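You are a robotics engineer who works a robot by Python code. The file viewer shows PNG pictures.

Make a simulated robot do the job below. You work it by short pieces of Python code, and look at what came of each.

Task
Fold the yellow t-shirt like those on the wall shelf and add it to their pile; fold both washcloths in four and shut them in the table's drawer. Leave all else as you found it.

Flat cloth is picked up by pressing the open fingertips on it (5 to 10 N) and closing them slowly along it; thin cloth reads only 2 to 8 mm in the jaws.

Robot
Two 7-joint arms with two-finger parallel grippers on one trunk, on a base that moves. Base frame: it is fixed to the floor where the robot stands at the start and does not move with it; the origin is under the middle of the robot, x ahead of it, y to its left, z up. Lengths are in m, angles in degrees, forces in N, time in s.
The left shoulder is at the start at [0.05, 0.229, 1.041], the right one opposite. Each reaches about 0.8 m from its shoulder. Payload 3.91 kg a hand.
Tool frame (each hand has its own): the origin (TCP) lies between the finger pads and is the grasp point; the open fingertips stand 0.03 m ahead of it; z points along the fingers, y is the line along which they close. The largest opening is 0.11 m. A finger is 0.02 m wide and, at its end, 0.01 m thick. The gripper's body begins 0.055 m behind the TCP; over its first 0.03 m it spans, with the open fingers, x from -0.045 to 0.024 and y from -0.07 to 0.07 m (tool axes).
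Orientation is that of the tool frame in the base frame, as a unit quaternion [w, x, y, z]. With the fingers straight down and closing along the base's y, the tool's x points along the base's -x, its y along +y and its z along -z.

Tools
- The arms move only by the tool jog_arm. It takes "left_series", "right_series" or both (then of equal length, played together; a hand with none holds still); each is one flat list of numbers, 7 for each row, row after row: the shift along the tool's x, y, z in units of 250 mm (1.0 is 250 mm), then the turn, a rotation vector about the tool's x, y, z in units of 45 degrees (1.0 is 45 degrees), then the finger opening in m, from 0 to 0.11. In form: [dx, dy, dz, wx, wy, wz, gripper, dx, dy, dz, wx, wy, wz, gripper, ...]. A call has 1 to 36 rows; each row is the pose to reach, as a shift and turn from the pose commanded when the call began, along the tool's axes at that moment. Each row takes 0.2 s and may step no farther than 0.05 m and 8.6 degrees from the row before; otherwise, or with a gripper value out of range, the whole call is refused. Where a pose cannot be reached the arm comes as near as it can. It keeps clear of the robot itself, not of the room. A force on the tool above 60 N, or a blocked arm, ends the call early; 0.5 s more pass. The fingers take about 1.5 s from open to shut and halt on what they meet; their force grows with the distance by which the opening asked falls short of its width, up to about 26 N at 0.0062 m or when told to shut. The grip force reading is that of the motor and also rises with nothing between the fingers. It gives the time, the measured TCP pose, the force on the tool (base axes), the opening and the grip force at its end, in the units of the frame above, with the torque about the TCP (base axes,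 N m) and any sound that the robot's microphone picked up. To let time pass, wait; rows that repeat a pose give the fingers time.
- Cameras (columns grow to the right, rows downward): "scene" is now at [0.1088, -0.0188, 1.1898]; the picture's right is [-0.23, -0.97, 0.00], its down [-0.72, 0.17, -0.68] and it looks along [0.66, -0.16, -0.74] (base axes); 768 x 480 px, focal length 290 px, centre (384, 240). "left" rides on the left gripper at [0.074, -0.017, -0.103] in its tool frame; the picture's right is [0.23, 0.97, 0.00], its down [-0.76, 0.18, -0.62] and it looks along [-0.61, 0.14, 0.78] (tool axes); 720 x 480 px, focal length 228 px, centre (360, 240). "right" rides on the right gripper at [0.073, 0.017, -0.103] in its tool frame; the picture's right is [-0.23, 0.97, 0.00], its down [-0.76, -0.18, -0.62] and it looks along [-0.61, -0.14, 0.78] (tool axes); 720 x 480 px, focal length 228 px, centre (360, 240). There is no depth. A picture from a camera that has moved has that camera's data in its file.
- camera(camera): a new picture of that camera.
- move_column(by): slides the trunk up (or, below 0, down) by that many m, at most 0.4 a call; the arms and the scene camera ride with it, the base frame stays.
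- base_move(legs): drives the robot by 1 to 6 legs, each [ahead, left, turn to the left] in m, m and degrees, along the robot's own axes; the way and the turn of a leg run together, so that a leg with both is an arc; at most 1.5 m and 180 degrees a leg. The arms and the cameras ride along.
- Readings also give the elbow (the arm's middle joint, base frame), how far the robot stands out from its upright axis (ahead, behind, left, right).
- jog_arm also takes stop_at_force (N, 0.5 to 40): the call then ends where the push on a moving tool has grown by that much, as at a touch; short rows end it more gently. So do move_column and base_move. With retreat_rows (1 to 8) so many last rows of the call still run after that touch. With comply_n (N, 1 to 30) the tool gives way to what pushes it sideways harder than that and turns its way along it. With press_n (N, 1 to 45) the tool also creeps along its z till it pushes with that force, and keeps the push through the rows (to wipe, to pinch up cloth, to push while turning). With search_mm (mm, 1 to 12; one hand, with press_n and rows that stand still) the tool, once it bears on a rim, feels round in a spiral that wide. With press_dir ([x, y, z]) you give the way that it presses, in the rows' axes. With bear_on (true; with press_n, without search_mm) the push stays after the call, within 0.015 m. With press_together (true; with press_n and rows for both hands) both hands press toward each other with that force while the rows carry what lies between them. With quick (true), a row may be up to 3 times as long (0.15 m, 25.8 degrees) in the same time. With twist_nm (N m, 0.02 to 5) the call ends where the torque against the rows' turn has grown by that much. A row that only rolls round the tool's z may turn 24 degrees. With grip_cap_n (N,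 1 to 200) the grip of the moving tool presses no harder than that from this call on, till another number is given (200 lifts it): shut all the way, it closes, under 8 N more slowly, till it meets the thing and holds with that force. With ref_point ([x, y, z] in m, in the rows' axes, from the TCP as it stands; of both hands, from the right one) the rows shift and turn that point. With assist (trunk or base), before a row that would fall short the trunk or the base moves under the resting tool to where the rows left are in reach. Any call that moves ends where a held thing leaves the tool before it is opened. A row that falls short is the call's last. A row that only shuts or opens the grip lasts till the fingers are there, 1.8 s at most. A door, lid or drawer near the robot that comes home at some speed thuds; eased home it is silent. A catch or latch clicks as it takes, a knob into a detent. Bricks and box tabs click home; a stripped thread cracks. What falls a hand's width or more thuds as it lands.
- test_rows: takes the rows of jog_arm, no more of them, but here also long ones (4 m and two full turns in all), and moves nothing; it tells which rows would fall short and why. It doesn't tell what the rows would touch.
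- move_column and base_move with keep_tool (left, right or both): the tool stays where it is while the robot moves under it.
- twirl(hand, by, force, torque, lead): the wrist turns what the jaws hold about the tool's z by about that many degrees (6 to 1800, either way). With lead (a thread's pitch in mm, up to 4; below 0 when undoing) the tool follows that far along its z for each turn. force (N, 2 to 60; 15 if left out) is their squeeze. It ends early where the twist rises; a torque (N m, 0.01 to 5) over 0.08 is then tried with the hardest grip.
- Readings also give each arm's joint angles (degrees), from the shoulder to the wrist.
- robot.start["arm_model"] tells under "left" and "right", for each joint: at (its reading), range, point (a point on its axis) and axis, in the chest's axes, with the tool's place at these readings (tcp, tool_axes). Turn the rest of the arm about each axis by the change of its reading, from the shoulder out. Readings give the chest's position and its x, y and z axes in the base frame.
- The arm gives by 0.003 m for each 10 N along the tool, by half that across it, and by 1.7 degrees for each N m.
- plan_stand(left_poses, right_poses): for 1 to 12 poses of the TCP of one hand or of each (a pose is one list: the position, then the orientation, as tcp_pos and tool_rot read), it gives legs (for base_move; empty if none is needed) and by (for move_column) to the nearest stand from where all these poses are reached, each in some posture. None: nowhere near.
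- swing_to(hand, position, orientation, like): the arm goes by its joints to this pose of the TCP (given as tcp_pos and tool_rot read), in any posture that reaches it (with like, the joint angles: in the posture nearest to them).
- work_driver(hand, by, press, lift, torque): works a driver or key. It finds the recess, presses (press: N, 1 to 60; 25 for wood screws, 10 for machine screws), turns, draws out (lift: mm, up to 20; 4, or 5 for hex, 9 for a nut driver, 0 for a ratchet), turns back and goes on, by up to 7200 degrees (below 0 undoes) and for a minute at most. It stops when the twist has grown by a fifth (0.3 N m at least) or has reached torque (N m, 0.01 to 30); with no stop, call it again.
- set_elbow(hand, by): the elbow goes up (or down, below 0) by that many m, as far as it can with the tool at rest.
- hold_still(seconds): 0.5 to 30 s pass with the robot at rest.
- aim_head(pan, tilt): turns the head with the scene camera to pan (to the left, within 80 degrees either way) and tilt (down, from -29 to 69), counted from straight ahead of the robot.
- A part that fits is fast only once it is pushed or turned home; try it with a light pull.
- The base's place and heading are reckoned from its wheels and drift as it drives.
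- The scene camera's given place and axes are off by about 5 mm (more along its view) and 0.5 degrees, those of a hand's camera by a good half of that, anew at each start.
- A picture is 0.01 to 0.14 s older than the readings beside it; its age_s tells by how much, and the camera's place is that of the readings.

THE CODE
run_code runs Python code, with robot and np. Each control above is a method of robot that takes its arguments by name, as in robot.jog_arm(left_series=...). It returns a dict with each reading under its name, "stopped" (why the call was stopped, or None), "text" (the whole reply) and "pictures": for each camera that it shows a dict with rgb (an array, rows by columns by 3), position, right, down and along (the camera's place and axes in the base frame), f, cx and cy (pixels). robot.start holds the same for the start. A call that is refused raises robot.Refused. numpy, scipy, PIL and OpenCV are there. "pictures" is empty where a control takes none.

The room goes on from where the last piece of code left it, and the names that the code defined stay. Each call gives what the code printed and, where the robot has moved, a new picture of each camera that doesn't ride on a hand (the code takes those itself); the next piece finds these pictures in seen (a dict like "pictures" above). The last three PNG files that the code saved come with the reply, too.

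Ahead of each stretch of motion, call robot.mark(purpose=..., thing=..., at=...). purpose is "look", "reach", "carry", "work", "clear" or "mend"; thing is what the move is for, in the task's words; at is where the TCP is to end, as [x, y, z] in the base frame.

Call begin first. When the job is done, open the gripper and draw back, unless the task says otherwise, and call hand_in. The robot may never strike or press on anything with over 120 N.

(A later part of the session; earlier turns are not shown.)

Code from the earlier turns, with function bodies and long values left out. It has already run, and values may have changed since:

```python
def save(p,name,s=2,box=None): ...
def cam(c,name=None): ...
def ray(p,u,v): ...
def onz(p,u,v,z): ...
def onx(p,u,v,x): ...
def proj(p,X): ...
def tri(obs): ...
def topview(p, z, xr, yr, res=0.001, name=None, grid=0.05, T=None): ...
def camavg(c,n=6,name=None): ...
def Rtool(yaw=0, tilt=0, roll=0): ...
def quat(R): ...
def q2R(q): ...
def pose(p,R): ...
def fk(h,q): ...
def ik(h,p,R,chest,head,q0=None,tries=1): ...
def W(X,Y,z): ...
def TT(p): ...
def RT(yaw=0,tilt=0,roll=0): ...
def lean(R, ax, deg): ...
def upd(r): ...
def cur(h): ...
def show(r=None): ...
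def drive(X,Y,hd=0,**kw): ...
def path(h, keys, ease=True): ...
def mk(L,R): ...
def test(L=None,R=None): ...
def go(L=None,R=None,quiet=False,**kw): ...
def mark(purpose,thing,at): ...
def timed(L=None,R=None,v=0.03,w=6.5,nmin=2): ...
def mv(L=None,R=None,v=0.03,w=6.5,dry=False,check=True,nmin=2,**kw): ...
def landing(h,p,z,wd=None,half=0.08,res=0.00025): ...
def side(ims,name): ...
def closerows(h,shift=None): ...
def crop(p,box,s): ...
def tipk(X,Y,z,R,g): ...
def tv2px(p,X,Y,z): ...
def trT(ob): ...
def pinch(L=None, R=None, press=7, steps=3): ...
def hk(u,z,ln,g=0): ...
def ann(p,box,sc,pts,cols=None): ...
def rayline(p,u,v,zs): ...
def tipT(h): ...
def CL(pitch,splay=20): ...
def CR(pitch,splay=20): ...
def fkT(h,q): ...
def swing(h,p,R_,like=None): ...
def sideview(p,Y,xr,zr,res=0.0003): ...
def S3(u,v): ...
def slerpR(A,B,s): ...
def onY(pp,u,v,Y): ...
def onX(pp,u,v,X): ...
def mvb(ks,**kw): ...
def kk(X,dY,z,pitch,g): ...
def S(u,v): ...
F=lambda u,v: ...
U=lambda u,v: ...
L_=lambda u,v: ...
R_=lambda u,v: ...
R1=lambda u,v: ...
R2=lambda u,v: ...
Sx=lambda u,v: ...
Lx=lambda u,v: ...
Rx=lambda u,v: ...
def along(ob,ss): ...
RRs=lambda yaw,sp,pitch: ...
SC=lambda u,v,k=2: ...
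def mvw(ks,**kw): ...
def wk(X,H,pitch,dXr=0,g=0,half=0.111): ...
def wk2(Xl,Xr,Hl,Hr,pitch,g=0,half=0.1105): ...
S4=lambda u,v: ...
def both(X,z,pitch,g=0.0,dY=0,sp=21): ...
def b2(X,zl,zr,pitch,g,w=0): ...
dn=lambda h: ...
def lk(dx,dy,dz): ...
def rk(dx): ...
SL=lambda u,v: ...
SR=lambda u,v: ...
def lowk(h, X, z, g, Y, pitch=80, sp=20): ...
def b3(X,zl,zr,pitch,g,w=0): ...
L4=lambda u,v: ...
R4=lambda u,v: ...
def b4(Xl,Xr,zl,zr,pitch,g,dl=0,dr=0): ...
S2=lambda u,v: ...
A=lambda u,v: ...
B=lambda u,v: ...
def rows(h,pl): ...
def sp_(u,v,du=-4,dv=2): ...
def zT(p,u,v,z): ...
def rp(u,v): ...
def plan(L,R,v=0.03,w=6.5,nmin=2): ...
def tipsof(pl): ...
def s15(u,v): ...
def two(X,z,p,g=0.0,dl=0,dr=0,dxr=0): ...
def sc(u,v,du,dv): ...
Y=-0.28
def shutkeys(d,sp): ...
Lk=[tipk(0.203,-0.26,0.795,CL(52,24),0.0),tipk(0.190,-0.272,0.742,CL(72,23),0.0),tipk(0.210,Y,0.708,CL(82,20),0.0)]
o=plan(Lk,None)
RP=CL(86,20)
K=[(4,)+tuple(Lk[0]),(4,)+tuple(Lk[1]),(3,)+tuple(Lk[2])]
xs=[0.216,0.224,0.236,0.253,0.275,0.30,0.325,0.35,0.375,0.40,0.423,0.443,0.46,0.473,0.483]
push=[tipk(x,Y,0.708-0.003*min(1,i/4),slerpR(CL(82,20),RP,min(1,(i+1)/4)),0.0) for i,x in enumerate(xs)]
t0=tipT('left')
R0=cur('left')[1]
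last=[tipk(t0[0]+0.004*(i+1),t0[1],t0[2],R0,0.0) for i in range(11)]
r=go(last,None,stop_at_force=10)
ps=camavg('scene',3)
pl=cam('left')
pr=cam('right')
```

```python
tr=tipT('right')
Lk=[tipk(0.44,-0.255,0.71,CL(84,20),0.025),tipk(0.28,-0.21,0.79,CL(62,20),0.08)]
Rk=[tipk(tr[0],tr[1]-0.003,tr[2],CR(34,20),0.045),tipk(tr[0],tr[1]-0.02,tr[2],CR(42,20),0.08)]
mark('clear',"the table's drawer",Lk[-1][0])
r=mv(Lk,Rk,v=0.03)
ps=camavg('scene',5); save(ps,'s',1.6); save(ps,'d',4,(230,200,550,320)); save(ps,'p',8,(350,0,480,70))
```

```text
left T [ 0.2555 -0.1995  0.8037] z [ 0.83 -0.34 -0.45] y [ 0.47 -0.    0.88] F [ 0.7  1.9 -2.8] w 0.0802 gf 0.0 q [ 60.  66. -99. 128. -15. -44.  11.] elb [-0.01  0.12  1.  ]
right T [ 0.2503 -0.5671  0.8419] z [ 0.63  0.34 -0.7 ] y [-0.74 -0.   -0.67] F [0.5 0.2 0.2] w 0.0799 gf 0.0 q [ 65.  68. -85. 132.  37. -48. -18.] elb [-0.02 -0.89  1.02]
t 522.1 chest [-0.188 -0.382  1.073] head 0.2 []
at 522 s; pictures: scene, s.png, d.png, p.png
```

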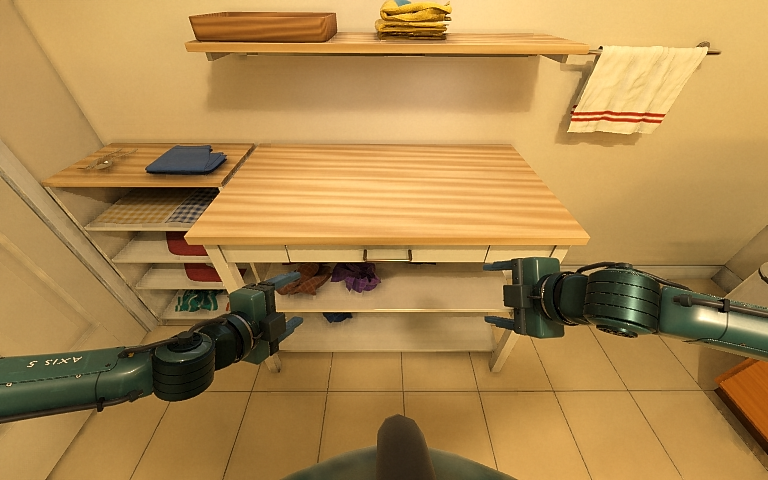

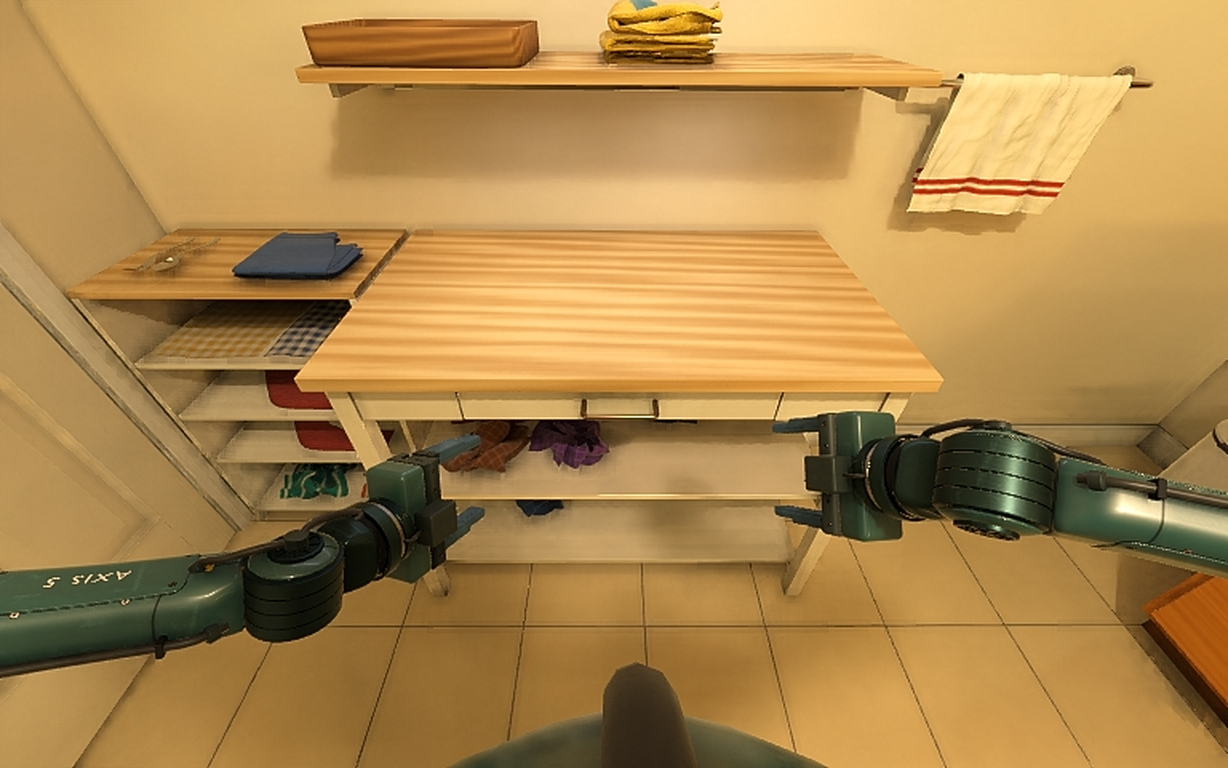

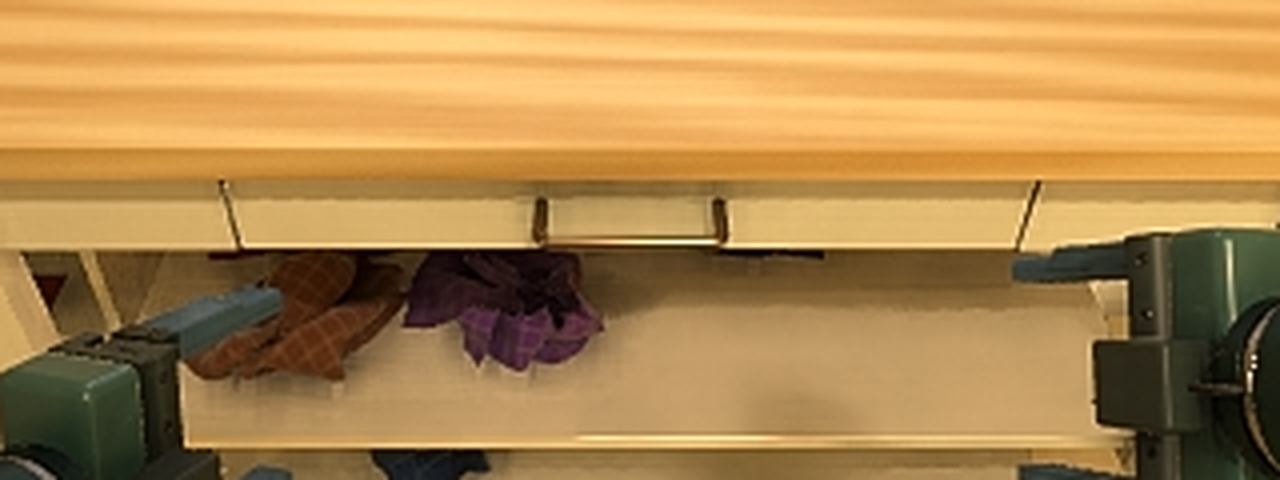

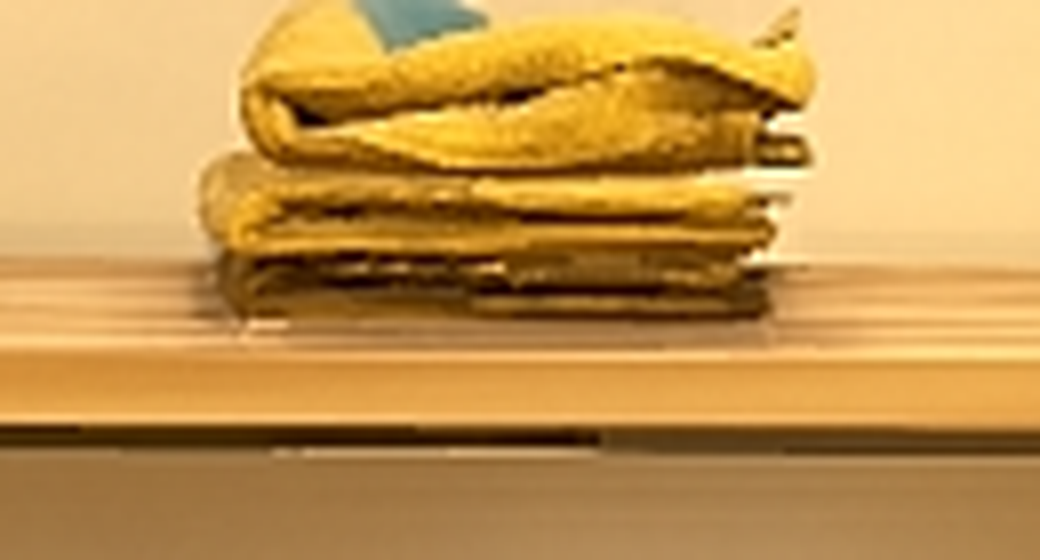

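Request:
hand_in()

```text
Handed in.
```

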